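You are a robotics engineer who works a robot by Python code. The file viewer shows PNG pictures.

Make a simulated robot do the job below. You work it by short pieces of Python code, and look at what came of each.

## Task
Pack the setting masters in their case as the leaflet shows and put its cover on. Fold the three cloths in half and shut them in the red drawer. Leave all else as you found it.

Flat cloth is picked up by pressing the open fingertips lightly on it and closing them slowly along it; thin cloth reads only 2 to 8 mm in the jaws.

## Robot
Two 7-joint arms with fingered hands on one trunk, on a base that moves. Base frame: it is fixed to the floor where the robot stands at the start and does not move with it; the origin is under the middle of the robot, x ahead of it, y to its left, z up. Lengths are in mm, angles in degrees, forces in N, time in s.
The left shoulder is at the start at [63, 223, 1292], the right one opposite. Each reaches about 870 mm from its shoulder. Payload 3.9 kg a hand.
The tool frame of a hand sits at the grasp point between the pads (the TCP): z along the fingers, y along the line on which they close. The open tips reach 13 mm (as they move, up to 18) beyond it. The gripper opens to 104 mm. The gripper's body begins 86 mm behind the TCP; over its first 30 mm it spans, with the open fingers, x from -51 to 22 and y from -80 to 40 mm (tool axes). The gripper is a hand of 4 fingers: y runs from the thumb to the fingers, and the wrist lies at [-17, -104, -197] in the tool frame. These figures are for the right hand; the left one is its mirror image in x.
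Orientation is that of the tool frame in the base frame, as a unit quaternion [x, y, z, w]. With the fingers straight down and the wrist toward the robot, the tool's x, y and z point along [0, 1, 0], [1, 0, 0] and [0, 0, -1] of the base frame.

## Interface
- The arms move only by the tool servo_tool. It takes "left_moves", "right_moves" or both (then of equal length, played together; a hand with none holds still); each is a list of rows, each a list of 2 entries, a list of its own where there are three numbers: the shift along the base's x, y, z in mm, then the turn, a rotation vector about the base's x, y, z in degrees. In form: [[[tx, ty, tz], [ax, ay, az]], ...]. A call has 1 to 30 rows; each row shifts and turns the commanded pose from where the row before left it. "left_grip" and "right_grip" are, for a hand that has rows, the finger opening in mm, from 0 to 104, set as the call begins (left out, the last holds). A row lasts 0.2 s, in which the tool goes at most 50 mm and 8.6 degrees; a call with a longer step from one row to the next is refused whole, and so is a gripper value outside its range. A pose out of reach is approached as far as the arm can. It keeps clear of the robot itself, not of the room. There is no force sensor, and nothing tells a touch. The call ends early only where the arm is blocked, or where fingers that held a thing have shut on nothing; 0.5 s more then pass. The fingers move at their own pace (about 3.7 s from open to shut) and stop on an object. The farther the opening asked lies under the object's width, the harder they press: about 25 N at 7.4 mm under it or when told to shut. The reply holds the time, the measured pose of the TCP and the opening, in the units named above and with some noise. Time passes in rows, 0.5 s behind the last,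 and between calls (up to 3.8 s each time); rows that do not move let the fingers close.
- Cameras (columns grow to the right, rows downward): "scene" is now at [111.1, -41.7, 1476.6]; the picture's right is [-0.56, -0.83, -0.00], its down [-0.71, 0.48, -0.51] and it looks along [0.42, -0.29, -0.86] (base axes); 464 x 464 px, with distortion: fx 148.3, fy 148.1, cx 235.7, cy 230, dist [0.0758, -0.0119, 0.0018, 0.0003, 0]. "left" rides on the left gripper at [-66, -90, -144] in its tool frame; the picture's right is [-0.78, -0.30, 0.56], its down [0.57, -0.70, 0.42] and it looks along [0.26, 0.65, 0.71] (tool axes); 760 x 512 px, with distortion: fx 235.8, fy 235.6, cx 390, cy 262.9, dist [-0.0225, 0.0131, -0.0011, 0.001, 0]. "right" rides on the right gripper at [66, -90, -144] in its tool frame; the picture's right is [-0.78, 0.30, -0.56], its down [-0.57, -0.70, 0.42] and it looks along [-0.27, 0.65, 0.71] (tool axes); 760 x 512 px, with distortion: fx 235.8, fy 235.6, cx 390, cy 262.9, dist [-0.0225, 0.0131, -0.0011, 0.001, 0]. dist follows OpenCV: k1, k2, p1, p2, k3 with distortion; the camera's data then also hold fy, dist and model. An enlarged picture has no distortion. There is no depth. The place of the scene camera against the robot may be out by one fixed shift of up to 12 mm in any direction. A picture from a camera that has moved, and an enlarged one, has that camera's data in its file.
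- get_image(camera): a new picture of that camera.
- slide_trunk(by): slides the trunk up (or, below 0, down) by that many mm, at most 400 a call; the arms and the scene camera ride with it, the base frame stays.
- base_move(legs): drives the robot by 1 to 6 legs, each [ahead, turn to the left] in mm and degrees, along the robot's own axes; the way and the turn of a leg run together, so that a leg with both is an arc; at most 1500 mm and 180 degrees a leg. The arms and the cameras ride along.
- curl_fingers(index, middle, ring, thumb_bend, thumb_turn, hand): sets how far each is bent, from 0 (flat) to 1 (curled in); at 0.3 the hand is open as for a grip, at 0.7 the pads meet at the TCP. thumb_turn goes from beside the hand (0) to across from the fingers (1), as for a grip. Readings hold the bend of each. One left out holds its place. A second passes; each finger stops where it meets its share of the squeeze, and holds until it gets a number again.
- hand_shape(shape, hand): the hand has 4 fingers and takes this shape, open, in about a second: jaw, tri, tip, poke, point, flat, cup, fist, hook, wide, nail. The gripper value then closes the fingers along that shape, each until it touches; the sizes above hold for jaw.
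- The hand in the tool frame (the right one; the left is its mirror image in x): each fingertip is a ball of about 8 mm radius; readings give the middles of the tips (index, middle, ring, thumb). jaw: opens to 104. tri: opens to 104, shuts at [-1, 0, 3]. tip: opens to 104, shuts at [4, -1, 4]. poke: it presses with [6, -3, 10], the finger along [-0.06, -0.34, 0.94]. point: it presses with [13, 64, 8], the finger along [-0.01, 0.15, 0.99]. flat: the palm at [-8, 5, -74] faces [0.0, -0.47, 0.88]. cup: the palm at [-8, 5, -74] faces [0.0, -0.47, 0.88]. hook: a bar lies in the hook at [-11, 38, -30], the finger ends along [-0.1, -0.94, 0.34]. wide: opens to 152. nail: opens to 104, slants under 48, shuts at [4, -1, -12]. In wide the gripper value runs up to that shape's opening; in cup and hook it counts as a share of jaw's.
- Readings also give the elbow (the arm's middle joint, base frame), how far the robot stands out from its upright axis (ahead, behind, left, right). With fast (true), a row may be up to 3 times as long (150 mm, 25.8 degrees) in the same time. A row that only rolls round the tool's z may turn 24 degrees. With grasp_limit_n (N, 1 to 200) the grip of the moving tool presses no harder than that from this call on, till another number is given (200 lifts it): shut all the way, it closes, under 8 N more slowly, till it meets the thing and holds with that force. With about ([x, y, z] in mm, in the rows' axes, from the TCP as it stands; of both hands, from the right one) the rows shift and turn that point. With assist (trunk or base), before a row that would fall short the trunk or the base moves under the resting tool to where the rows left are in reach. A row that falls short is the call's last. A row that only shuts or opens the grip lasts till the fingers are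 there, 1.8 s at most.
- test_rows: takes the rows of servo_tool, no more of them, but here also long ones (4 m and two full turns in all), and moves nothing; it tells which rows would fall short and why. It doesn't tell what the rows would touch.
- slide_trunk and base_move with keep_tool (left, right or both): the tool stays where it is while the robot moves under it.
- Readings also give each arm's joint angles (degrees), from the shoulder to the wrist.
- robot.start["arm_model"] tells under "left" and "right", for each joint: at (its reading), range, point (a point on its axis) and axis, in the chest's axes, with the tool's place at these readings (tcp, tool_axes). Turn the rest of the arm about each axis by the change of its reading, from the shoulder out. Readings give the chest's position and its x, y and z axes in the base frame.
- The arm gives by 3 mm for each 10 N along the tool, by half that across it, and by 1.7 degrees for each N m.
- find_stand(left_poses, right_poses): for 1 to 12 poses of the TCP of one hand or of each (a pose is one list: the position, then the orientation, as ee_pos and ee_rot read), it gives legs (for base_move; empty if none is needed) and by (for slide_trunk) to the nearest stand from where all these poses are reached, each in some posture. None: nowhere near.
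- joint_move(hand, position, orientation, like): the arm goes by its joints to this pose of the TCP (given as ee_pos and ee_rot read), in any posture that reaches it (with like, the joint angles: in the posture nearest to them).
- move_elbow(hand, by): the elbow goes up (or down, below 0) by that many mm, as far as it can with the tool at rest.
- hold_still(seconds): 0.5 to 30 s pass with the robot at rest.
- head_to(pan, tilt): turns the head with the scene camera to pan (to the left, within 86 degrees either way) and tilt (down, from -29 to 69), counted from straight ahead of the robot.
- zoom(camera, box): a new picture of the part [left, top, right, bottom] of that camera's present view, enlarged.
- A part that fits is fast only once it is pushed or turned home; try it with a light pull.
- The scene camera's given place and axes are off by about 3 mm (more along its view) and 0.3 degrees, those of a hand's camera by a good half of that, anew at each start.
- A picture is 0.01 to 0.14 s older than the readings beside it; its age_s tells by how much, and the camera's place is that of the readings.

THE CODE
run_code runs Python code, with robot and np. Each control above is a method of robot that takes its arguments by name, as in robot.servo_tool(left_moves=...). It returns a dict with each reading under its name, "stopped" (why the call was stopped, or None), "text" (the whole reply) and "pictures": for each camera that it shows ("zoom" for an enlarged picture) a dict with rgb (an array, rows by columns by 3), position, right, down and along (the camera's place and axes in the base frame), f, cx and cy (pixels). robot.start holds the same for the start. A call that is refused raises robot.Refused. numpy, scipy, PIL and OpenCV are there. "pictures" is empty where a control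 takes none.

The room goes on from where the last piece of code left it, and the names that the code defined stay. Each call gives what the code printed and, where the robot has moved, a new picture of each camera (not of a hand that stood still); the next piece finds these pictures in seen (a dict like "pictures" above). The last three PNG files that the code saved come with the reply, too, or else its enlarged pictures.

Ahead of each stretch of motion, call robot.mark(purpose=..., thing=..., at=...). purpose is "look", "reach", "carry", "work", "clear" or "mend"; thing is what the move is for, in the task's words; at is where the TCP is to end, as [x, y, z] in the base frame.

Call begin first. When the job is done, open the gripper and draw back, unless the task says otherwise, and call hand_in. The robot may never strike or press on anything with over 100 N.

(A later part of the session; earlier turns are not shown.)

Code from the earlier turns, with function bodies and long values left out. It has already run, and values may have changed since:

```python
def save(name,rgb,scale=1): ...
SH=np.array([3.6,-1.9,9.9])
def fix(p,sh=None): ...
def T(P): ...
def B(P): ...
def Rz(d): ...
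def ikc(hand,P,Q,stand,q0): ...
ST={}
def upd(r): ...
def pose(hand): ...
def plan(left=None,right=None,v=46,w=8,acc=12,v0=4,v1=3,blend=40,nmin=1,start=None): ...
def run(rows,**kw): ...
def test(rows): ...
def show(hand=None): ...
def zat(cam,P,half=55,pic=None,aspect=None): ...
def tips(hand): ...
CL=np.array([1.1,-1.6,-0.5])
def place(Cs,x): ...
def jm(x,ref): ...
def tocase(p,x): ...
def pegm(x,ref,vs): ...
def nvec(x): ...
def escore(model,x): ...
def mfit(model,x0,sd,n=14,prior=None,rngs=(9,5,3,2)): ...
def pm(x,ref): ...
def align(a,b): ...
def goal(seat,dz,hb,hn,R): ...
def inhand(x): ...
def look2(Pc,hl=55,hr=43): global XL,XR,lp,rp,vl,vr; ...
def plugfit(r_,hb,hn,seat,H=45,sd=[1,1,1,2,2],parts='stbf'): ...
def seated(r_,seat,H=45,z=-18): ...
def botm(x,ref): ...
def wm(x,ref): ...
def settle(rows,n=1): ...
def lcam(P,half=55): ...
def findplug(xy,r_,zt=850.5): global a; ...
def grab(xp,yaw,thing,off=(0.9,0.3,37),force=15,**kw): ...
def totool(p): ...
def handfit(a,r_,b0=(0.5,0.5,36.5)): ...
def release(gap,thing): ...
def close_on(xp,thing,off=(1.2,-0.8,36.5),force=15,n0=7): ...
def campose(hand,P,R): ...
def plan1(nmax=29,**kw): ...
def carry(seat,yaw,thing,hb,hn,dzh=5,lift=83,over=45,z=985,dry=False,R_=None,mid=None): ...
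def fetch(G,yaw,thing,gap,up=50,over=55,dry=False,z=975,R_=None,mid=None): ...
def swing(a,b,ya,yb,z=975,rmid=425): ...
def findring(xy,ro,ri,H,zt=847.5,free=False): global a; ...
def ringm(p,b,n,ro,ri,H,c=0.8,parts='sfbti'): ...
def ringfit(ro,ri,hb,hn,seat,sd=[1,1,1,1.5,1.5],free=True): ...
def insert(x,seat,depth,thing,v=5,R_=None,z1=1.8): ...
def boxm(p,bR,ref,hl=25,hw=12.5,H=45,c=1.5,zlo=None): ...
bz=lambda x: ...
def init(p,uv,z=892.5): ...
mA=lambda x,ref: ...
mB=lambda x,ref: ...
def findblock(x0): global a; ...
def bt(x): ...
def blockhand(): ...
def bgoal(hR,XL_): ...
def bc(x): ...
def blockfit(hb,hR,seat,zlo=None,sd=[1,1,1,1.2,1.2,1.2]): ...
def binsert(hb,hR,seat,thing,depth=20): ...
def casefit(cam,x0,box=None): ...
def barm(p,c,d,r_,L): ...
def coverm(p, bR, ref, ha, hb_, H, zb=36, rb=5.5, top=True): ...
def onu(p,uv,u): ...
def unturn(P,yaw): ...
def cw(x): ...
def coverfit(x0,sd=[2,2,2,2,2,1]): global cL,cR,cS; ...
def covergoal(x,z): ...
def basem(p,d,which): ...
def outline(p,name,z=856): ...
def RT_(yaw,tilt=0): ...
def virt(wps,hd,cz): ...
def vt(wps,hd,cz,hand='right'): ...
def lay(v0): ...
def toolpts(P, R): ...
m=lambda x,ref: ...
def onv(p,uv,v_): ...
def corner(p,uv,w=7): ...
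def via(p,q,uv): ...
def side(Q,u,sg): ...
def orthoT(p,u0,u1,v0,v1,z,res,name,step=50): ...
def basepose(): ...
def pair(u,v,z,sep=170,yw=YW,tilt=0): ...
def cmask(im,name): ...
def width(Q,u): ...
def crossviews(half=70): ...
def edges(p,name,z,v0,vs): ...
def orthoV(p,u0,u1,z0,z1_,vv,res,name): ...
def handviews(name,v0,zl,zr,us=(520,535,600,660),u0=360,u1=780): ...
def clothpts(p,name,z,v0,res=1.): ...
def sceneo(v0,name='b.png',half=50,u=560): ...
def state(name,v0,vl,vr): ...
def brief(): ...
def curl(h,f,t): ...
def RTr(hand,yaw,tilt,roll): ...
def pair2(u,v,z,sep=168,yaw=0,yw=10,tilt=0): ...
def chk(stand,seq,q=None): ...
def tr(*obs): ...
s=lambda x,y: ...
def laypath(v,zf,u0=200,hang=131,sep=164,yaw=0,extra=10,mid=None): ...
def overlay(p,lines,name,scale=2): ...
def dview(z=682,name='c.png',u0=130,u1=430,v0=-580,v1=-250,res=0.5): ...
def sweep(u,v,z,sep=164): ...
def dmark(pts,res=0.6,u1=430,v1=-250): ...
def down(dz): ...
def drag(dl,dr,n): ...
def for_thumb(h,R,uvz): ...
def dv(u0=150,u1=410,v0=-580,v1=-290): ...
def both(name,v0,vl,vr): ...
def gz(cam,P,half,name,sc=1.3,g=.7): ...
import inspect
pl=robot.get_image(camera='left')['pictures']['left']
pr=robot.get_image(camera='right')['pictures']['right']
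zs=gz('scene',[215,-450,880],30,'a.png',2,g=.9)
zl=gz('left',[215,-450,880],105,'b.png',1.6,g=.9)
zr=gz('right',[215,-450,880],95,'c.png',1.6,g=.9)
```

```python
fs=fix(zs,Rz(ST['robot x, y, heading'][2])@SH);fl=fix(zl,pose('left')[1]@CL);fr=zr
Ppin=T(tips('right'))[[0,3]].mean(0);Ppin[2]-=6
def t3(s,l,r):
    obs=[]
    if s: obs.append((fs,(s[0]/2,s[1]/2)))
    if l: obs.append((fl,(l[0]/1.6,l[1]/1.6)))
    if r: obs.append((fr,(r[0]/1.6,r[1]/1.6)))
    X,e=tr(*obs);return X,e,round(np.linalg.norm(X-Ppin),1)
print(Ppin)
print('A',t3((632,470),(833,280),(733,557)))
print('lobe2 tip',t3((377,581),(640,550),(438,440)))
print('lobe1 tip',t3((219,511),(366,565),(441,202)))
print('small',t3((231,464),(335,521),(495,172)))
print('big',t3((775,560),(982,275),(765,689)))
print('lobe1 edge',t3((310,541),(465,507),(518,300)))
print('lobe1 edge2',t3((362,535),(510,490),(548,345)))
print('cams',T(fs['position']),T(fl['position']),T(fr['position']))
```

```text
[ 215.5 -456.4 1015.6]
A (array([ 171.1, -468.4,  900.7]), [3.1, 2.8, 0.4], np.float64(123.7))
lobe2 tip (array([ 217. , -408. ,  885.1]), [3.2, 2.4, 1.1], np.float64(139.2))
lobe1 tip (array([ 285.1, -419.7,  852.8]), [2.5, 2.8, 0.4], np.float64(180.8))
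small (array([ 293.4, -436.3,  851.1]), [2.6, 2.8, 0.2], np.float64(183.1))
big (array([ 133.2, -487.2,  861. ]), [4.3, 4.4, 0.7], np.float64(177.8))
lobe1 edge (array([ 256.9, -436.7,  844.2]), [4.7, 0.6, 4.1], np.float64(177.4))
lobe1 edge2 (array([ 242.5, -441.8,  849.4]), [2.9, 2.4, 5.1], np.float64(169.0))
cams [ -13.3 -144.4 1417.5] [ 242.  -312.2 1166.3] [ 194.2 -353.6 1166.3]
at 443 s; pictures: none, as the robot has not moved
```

```python
G=np.array([268.5,-437,869.])
for roll in(55,-55):
    R=RTr('left',-63,0,roll);print(roll,T(R[:,0]).round(2),T(R[:,1]).round(2),T(R[:,2]).round(2))
sg=[r for r in(55,-55) if T(RTr('left',-63,0,r)[:,2])[0]<0][0]
Rg=RTr('left',-63,0,sg)
pre=B(G)-55*Rg[:,2]
rows=plan(left=[(pre,Rg)]);test(rows)
rows2=plan(left=[(pre,Rg,15),(B(G),Rg)]);test(rows2)
print(T(pre),T(pre+Rg@[17,-104,-197]),T(pre+Rg@[-66,-90,-144]))
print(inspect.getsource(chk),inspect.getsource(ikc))
```

```text
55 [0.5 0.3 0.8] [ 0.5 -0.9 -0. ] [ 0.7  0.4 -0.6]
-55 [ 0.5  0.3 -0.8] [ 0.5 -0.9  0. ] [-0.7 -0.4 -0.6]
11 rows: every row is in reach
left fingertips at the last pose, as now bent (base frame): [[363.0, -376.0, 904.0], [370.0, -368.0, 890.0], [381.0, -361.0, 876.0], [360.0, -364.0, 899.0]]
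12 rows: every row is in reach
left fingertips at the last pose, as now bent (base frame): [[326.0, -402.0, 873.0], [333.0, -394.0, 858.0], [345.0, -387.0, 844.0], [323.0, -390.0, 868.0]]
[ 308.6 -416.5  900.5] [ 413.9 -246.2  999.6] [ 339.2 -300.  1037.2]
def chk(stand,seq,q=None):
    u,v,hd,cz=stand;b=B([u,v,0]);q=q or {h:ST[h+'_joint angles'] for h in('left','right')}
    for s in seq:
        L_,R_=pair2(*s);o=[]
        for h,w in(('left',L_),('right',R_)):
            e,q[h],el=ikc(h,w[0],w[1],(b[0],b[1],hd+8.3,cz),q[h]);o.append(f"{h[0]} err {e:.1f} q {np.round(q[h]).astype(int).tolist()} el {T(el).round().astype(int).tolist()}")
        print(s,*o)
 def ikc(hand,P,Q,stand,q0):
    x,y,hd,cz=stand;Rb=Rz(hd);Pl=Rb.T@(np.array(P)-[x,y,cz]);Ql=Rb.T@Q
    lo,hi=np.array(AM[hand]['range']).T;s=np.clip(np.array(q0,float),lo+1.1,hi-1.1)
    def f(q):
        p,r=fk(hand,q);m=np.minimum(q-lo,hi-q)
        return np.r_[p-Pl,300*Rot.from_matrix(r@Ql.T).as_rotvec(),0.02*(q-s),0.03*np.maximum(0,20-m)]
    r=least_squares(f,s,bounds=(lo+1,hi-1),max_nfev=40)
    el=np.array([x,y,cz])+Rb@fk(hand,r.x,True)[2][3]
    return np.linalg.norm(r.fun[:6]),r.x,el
at 443 s; pictures: scene
```

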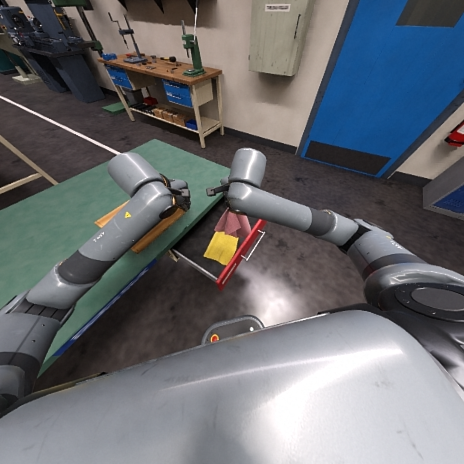

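```python
bx,by,bh=ST['robot x, y, heading']
e,q,el=ikc('left',pre,Rg,(bx,by,bh,ST['chest position'][2]),ST['left_joint angles']);print(e,q.round(),T(el).round())
if T(el)[2]>960 and e<3:
    robot.mark(purpose='mend',thing='pink cloth',at=B(G).round().tolist())
    rows=plan(left=[(pre,Rg)],v=30,w=7)
    r=run(rows,left_grip=60)
    brief();show('left')
    zs=gz('scene',[250,-440,890],30,'a.png',2,g=.9)
    zl=gz('left',[250,-445,880],130,'b.png',1.6,g=.9)
    zr=gz('right',[250,-440,880],95,'c.png',1.6,g=.9)
```

```text
0.009644522165435739 [ 13.  20. -17. 104.  66. -60.  23.] [246.  61. 955.]
at 443 s; pictures: none, as the robot has not moved
```

```python
robot.mark(purpose='mend',thing='pink cloth',at=B(G).round().tolist())
rows=plan(left=[(pre,Rg)],v=30,w=7)
r=run(rows,left_grip=60)
brief();show('left')
zs=gz('scene',[250,-440,890],30,'a.png',2,g=.9)
zl=gz('left',[250,-445,880],130,'b.png',1.6,g=.9)
zr=gz('right',[250,-440,880],95,'c.png',1.6,g=.9)
```

```text
t 445.4 left [ 308.5 -415.9  900.2] tilt 0.33 gap 58.9 tips [[317.4, -453.8, 906.1], [327.9, -446.8, 888.7], [289.2, -381.9, 898.1]]
t 445.4 right [ 219.7 -461.4 1022.5] tilt -0.26 gap 0.0 tips [[219.6, -453.1, 1021.4], [216.8, -473.4, 1017.3], [211.0, -459.9, 1021.7]]
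left [ 365.3 -367.   900.2] yaw -54.5 z-axis [-38.2 -27.5] gap 58.9 q [14.3, 25.5, -21.3, 104.1, 68.6, -54.5, 24.9] elbow [251.0, 111.9, 965.9]
base [-87.1, -52.9, -36.9] chest [-86.1, -51.8, 1215.6] t 445.4
at 445 s; pictures: scene, left, a.png, b.png, c.png
```

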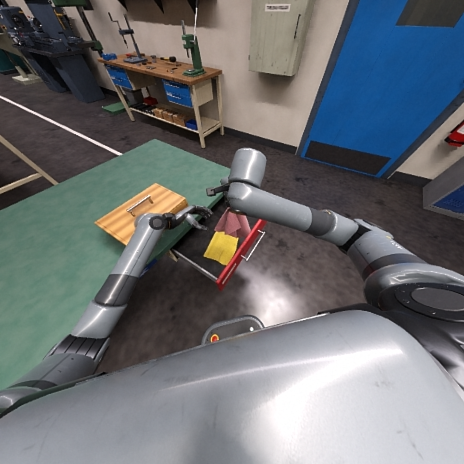

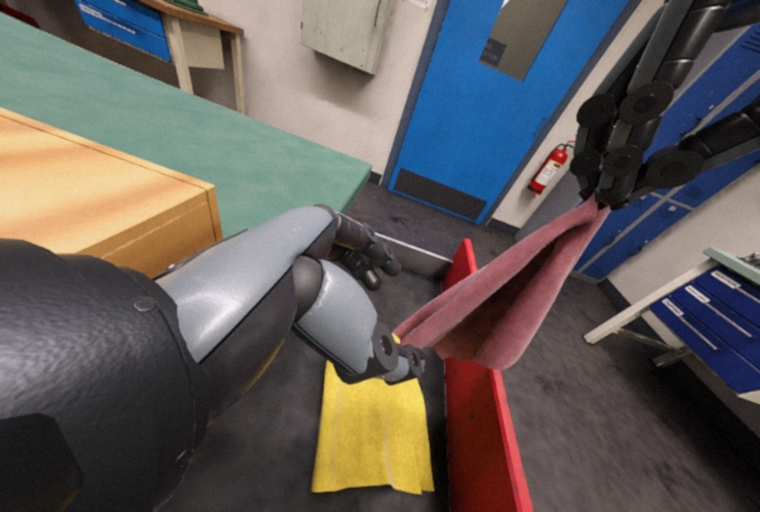

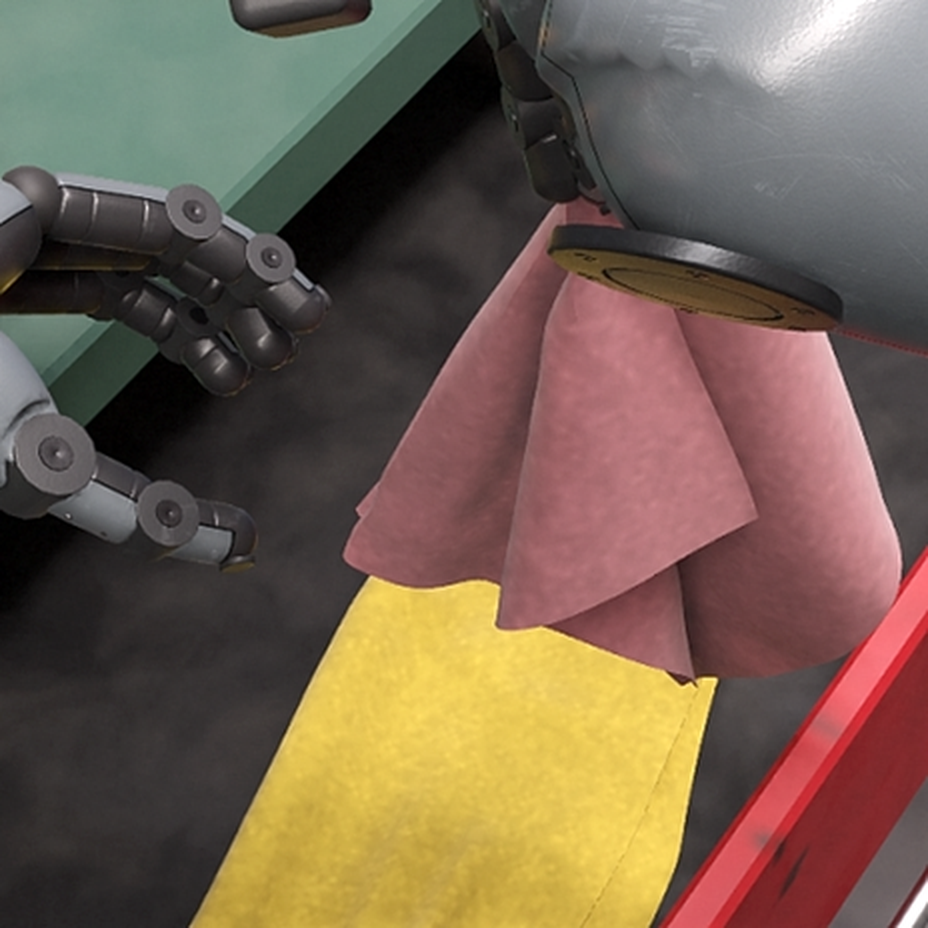

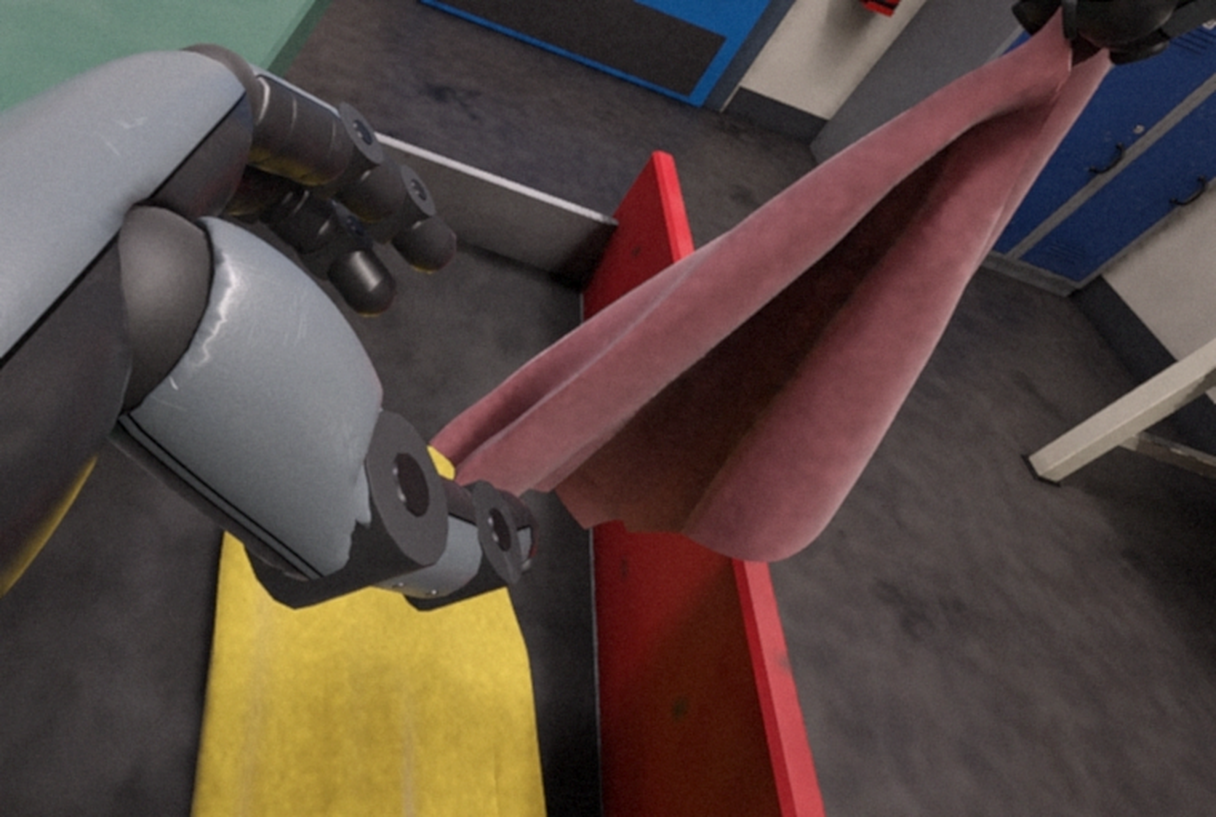

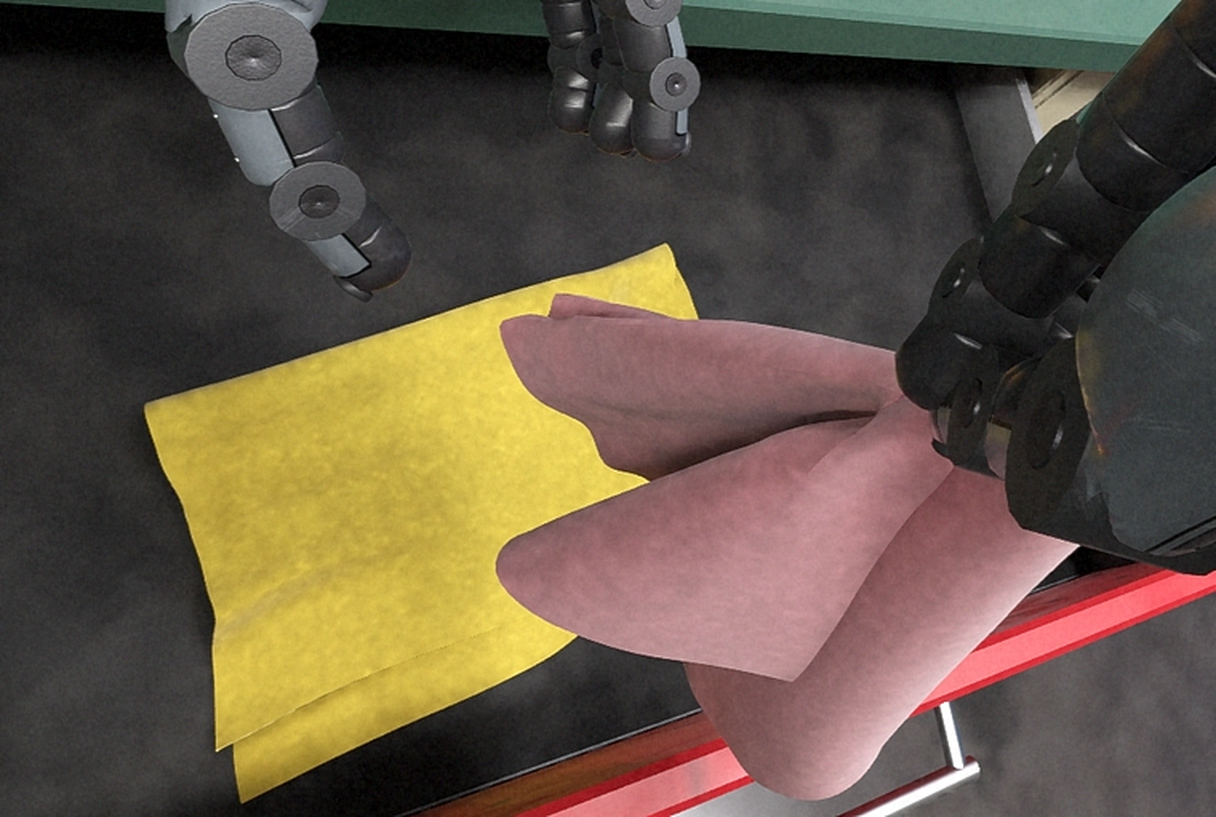

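```python
fs=fix(zs,Rz(ST['robot x, y, heading'][2])@SH);fl=fix(zl,pose('left')[1]@CL);fr=zr
print('small',t3((357,511),(430,443),(553,295)))
print('tip',t3((343,553),(456,480),(501,322)))
print('lobe2',t3((499,626),(775,558),(497,565)))
print('thumb seen',t3((237,535),None,(380,258)),T(tips('left'))[3])
print('index seen',t3((300,307),None,(660,135)),T(tips('left'))[0])
```

```text
small (array([ 294.5, -438.6,  845. ]), [3.4, 2.4, 1.1], np.float64(188.8))
tip (array([ 285.9, -422.1,  851.4]), [2.0, 0.7, 1.6], np.float64(181.9))
lobe2 (array([ 214. , -405.3,  891.6]), [2.6, 2.8, 1.3], np.float64(134.1))
thumb seen (array([ 286.5, -385.4,  906.6]), [1.8, 1.8], np.float64(148.2)) [ 289.2 -381.9  898.1]
index seen (array([ 312.2, -450.3,  922.1]), [1.0, 1.0], np.float64(134.7)) [ 317.4 -453.8  906.1]
at 445 s; pictures: none, as the robot has not moved
```

```python
G=np.array([269.,-437.5,867.5])
r=run(plan(left=[(B(G),Rg)],v=18))
brief()
zs=gz('scene',[265,-435,875],20,'a.png',2,g=.9)
zl=gz('left',[265,-437,870],70,'b.png',1.4,g=.8)
zr=gz('right',[265,-437,870],60,'c.png',1.4,g=.8)
```

```text
t 446.9 left [ 268.7 -437.7  868. ] tilt -0.01 gap 58.9 tips [[277.4, -475.7, 873.6], [288.0, -468.6, 856.3], [249.6, -403.5, 866.1]]
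t 446.9 right [ 219.7 -461.4 1022.6] tilt -0.26 gap 0.0 tips [[219.6, -453.1, 1021.5], [216.8, -473.4, 1017.4], [211.0, -459.9, 1021.8]]
at 447 s; pictures: scene, left, a.png, b.png, c.png
```

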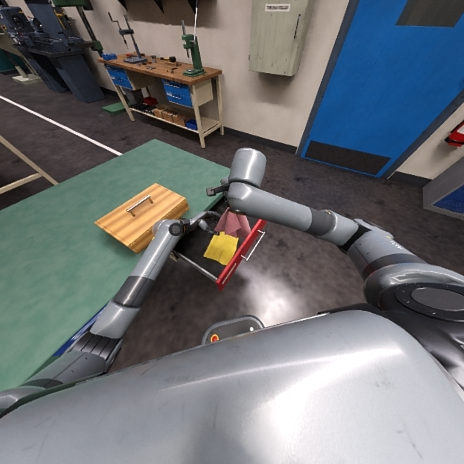

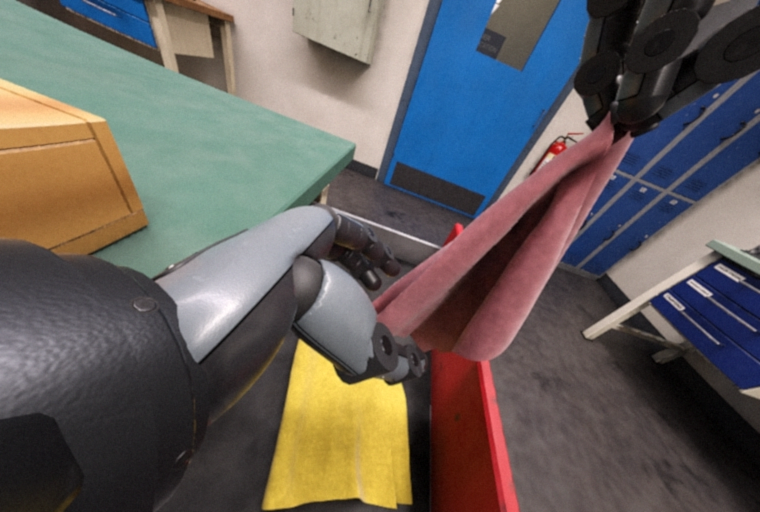

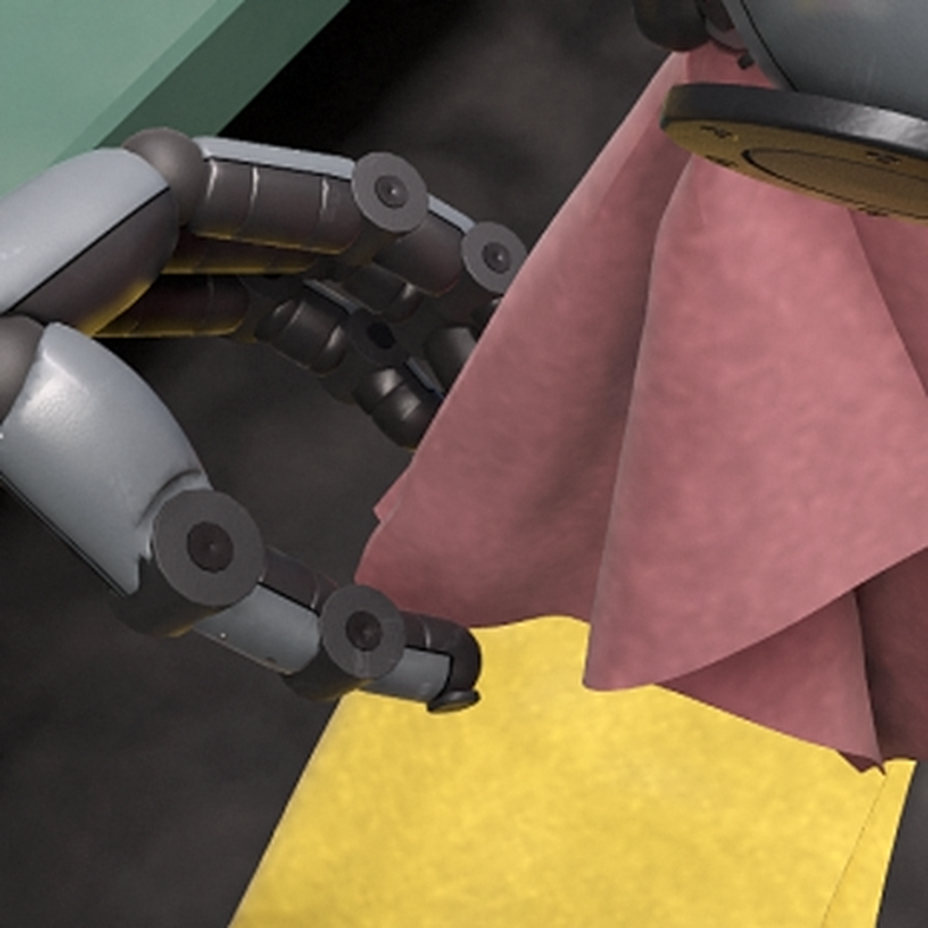

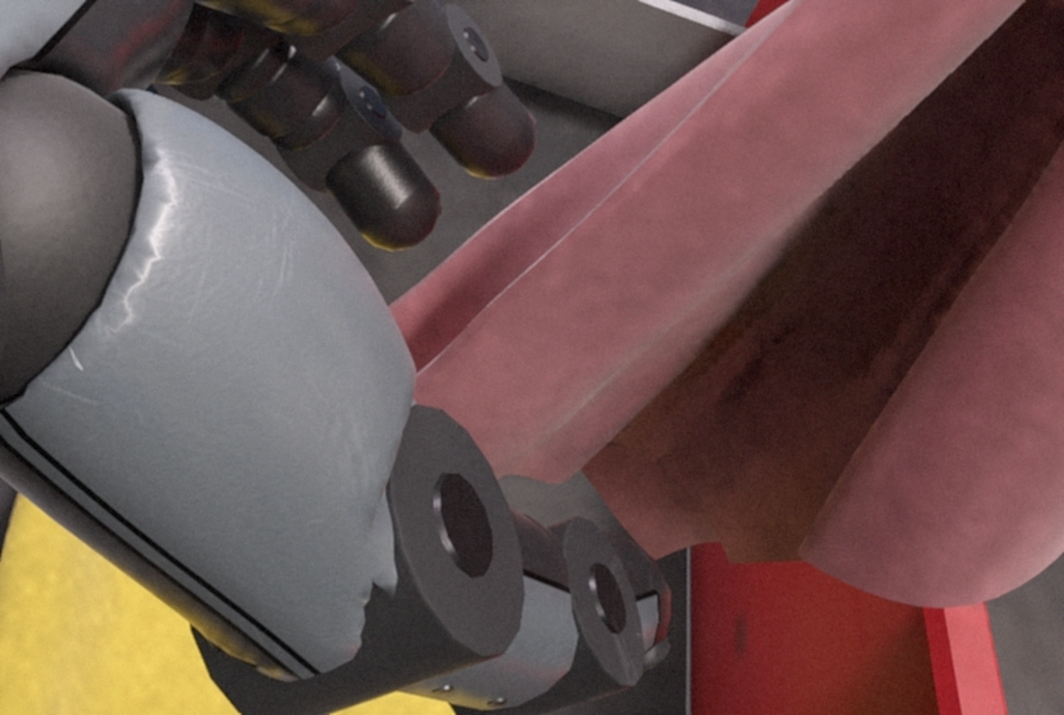

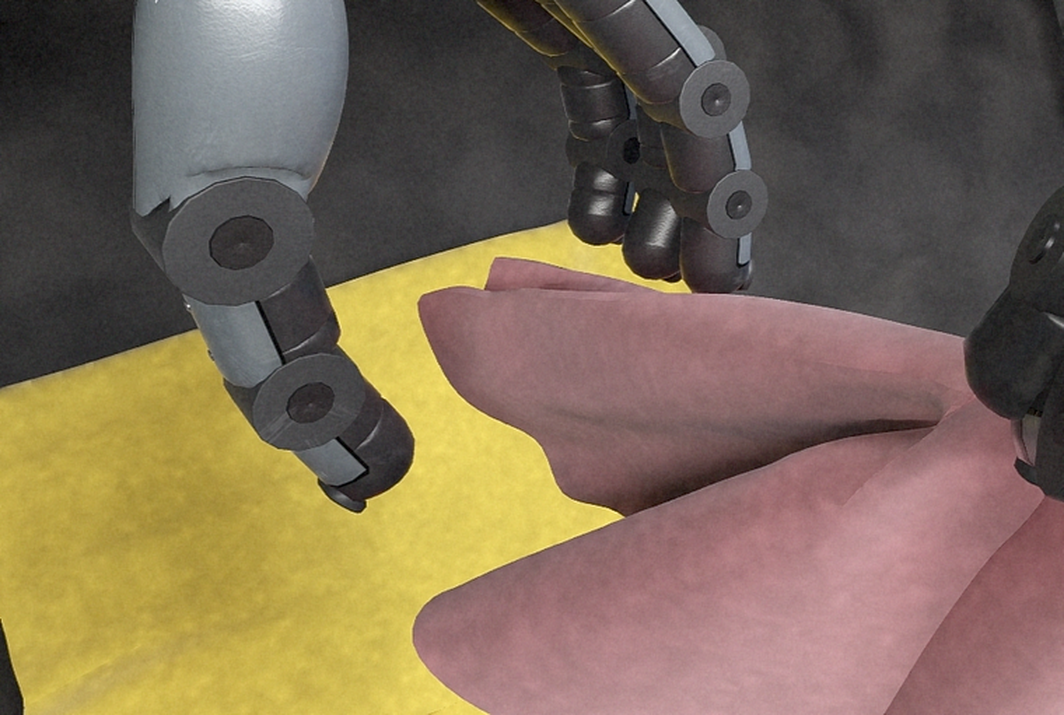

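```python
r=upd(robot.servo_tool(left_moves=[[[0,0,0],[0,0,0]]],left_grip=0,grasp_limit_n=15))
brief();print(ST['left_bend'])
zs=gz('scene',[255,-440,885],26,'a.png',2,g=.9)
zl=gz('left',[265,-437,880],90,'b.png',1.4,g=.8)
zr=gz('right',[255,-440,880],80,'c.png',1.4,g=.8)
```

```text
t 449.8 left [ 268.7 -438.   867.7] tilt -0.01 gap 0.0 tips [[264.0, -445.1, 872.0], [271.5, -438.8, 855.9], [261.4, -430.8, 865.3]]
t 449.8 right [ 219.7 -461.5 1022.4] tilt -0.26 gap 0.0 tips [[219.6, -453.2, 1021.3], [216.8, -473.5, 1017.2], [211.0, -460.0, 1021.6]]
[0.69, 0.71, 0.72, 0.7, 1.0]
at 451 s; pictures: scene, left, a.png, b.png, c.png
```

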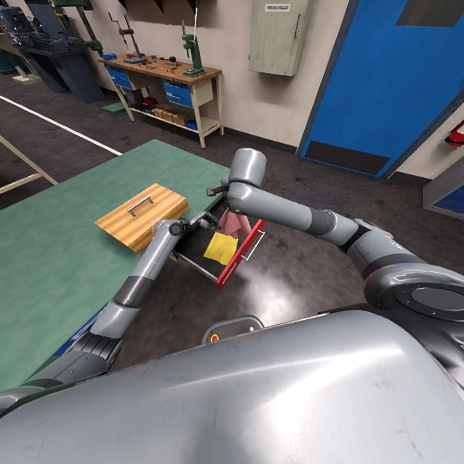

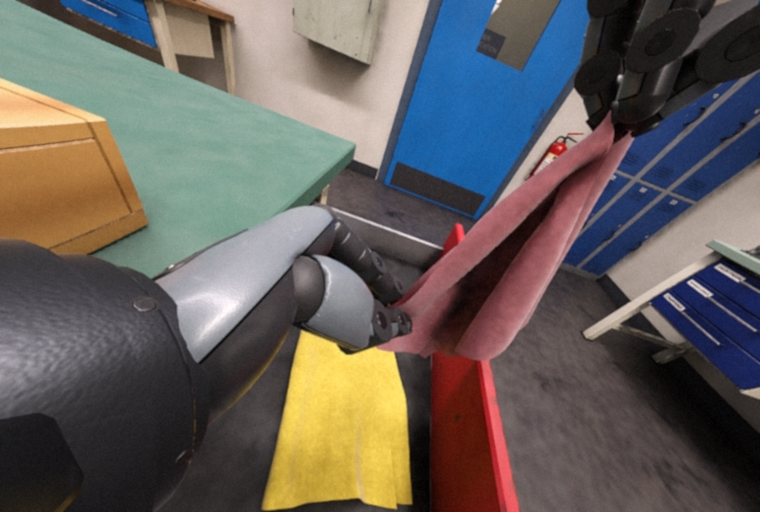

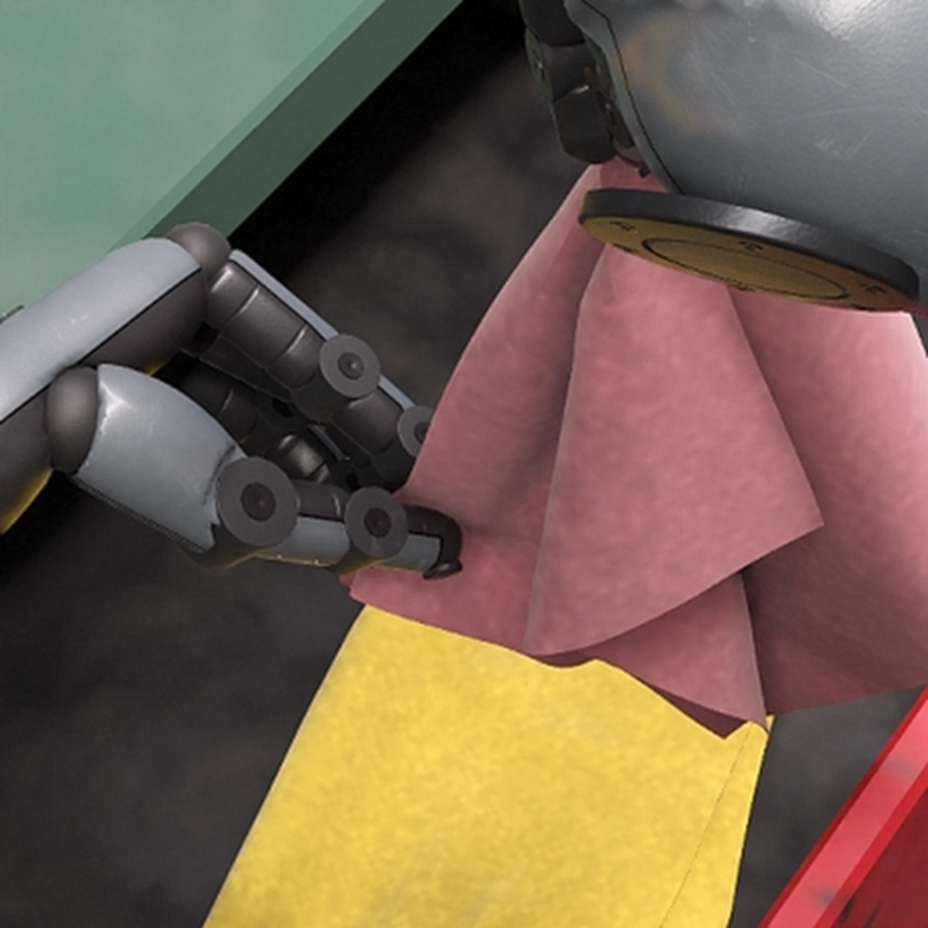

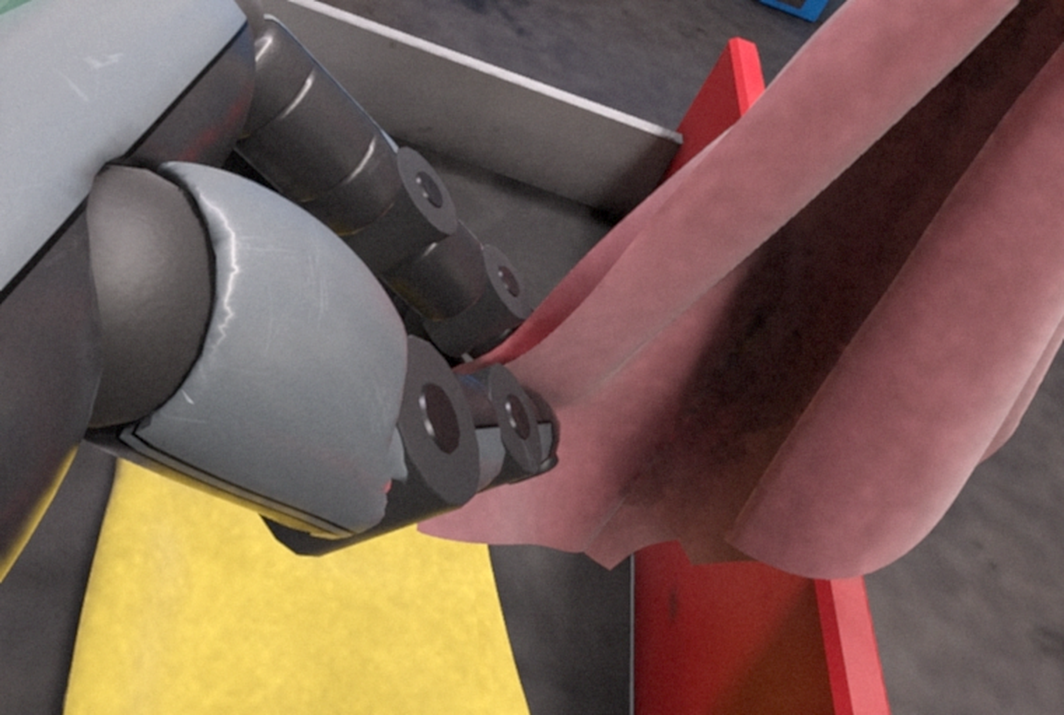

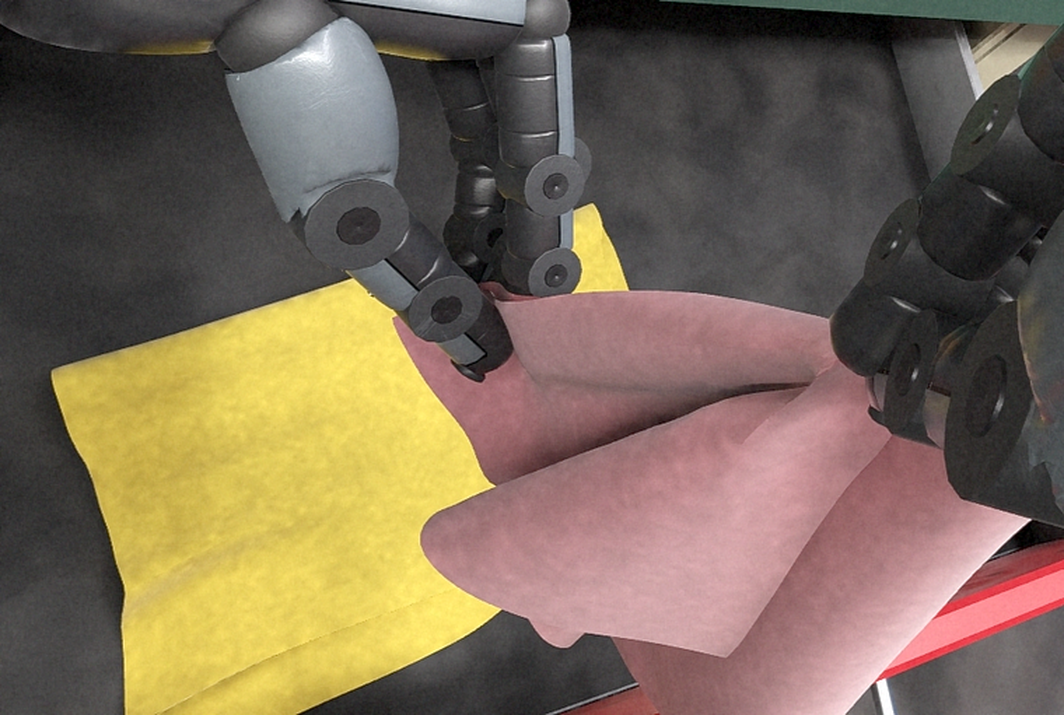

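```python
Pr=np.array([215.5,-456.4,1015.6]);tl=np.array(ST['left_fingertips']);pl_=(tl[0]+tl[1]+2*tl[3])/4;print(pl_)
P0,R0_=pose('left');d=T(P0+R0_@pl_)-Pr;r0=np.linalg.norm(d);el0=np.degrees(np.arcsin(d[2]/r0));az0=np.degrees(np.arctan2(d[1],d[0]));print(r0,el0,az0)
W=[]
for s in(.25,.5,.75,1):
    el=el0+(-5-el0)*s;az=az0+(40-az0)*s;rr=r0+(154-r0)*min(1,2*s)
    R=RTr('left',-63+3*s,0,-55*(1-s))
    Pp=Pr+rr*np.array([np.cos(np.radians(el))*np.cos(np.radians(az)),np.cos(np.radians(el))*np.sin(np.radians(az)),np.sin(np.radians(el))])
    W.append((B(Pp)-R@pl_,R,20));print(T(W[-1][0]).round(),T(W[-1][0]+R@[-66,-90,-144]).round())
rows=plan(left=W,v=24,w=7,acc=8);r=test(rows)
if 'every row' in r['text']:
    robot.mark(purpose='mend',thing='pink cloth',at=W[-1][0].round().tolist())
    run(rows);brief()
    zs=gz('scene',[270,-410,930],36,'a.png',2,g=.9)
    zl=gz('left',[270,-410,930],130,'b.png',1.4,g=.8)
    zr=gz('right',[270,-410,930],130,'c.png',1.4,g=.8)
```

```text
[ 0.8 -3.3  4.2]
160.0281297767998 -70.66964765537334 22.210985379355797
[ 301. -417.  892.] [ 299. -316. 1044.]
[ 322. -396.  925.] [ 286. -313. 1083.]
[ 334. -376.  964.] [ 264. -312. 1119.]
[ 334. -361. 1006.] [ 232. -316. 1150.]
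11 rows: every row is in reach
left fingertips at the last pose, as now bent (base frame): [[380.0, -317.0, 1003.0], [392.0, -304.0, 1002.0], [406.0, -292.0, 1007.0], [376.0, -301.0, 1004.0]]
t 453.0 left [ 334.1 -361.4 1006.5] tilt -0.03 gap 0.0 tips [[329.5, -369.0, 1002.9], [344.6, -357.6, 1001.4], [329.1, -352.3, 1003.5]]
t 453.0 right [ 219.7 -461.5 1022.5] tilt -0.26 gap 0.0 tips [[219.6, -453.2, 1021.4], [216.8, -473.5, 1017.3], [211.0, -460.0, 1021.7]]
at 454 s; pictures: scene, left, a.png, b.png, c.png
```

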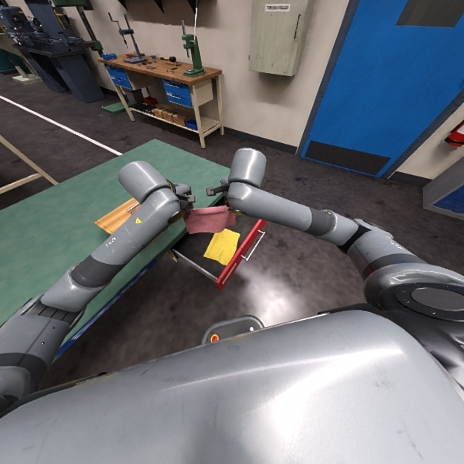

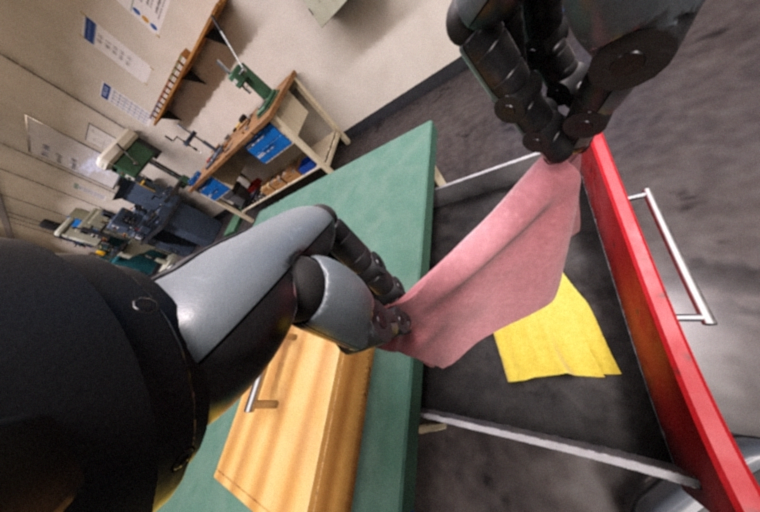

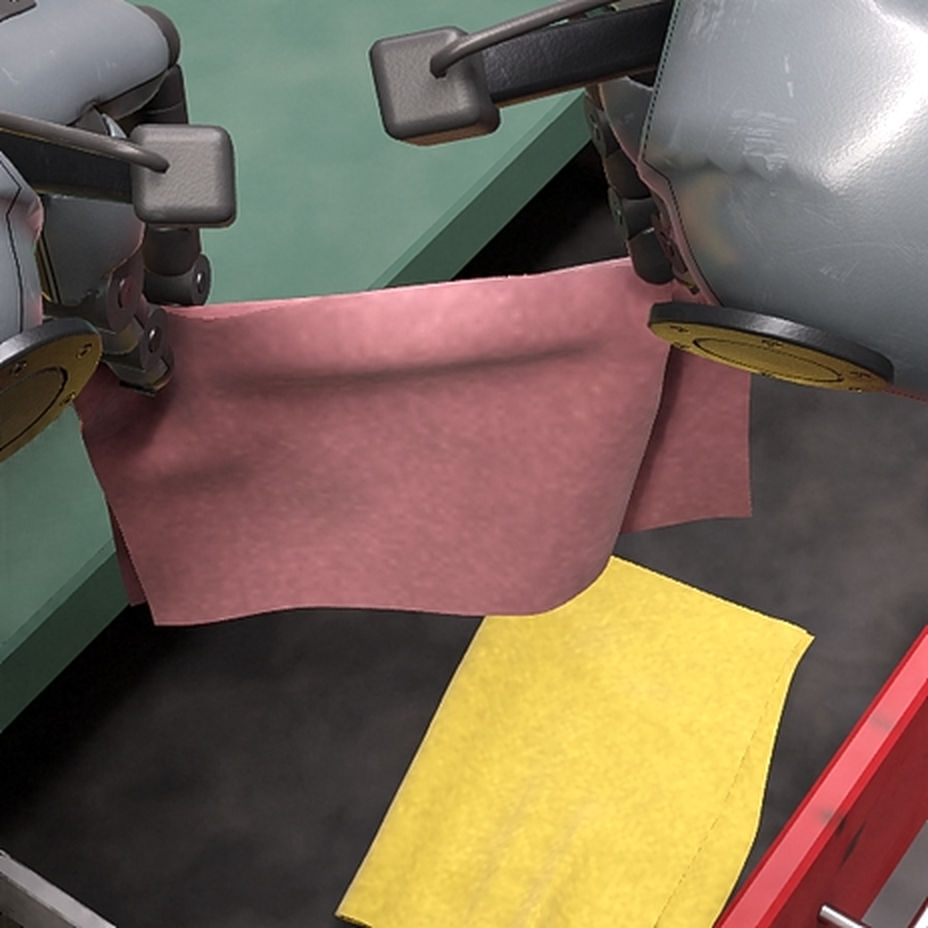

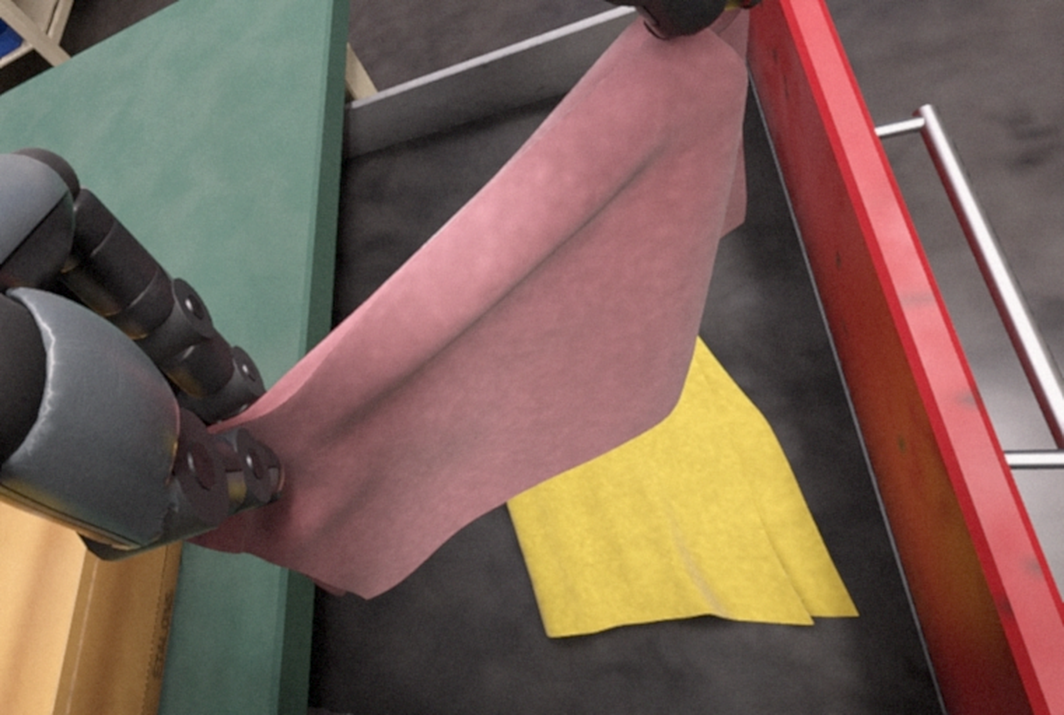

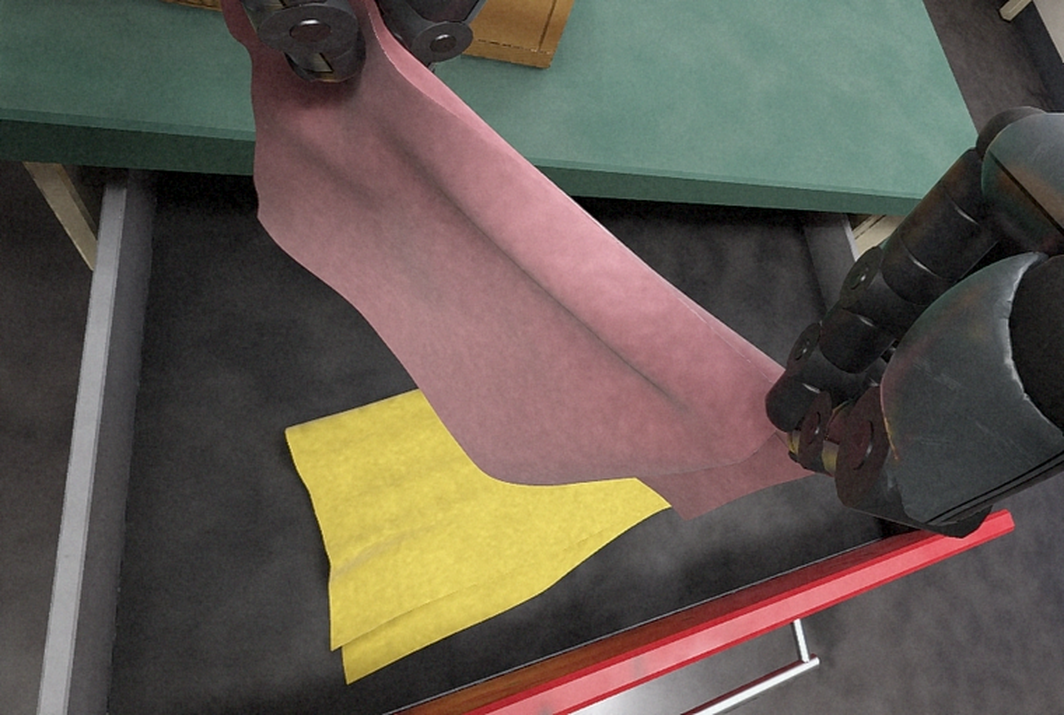

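```python
fs=fix(zs,Rz(ST['robot x, y, heading'][2])@SH);fl=fix(zl,pose('left')[1]@CL);fr=zr
def t3(s,l,r,ss=2,sh=1.4):
    obs=[]
    if s: obs.append((fs,(s[0]/ss,s[1]/ss)))
    if l: obs.append((fl,(l[0]/sh,l[1]/sh)))
    if r: obs.append((fr,(r[0]/sh,r[1]/sh)))
    return tr(*obs)
print('NL',t3((156,625),(367,600),(259,216)))
print('FL',t3((133,604),(337,595),None))
print('FR',t3((752,516),(745,222),(687,520)))
print('N bulge',t3((550,610),(668,415),(490,478)))
print('N mid',t3((320,607),(470,520),(355,305)))
z2=gz('right',[215,-455,900],55,'a.png',1.4,g=.8)
z3=gz('left',[215,-455,940],60,'b.png',1.4,g=.8)
z4=gz('scene',[215,-455,930],20,'c.png',2,g=.8)
```

```text
NL (array([ 344.3, -331.7,  889. ]), [1.5, 3.1, 2.2])
FL (array([ 349.7, -329.8,  900.6]), [2.2, 2.2])
FR (array([ 202.9, -475.2,  886.9]), [3.1, 3.0, 0.5])
N bulge (array([ 234.7, -399.8,  897.5]), [4.2, 3.8, 0.5])
N mid (array([ 301. , -361.5,  898.6]), [4.6, 2.3, 3.5])
at 454 s; pictures: a.png, b.png, c.png
```

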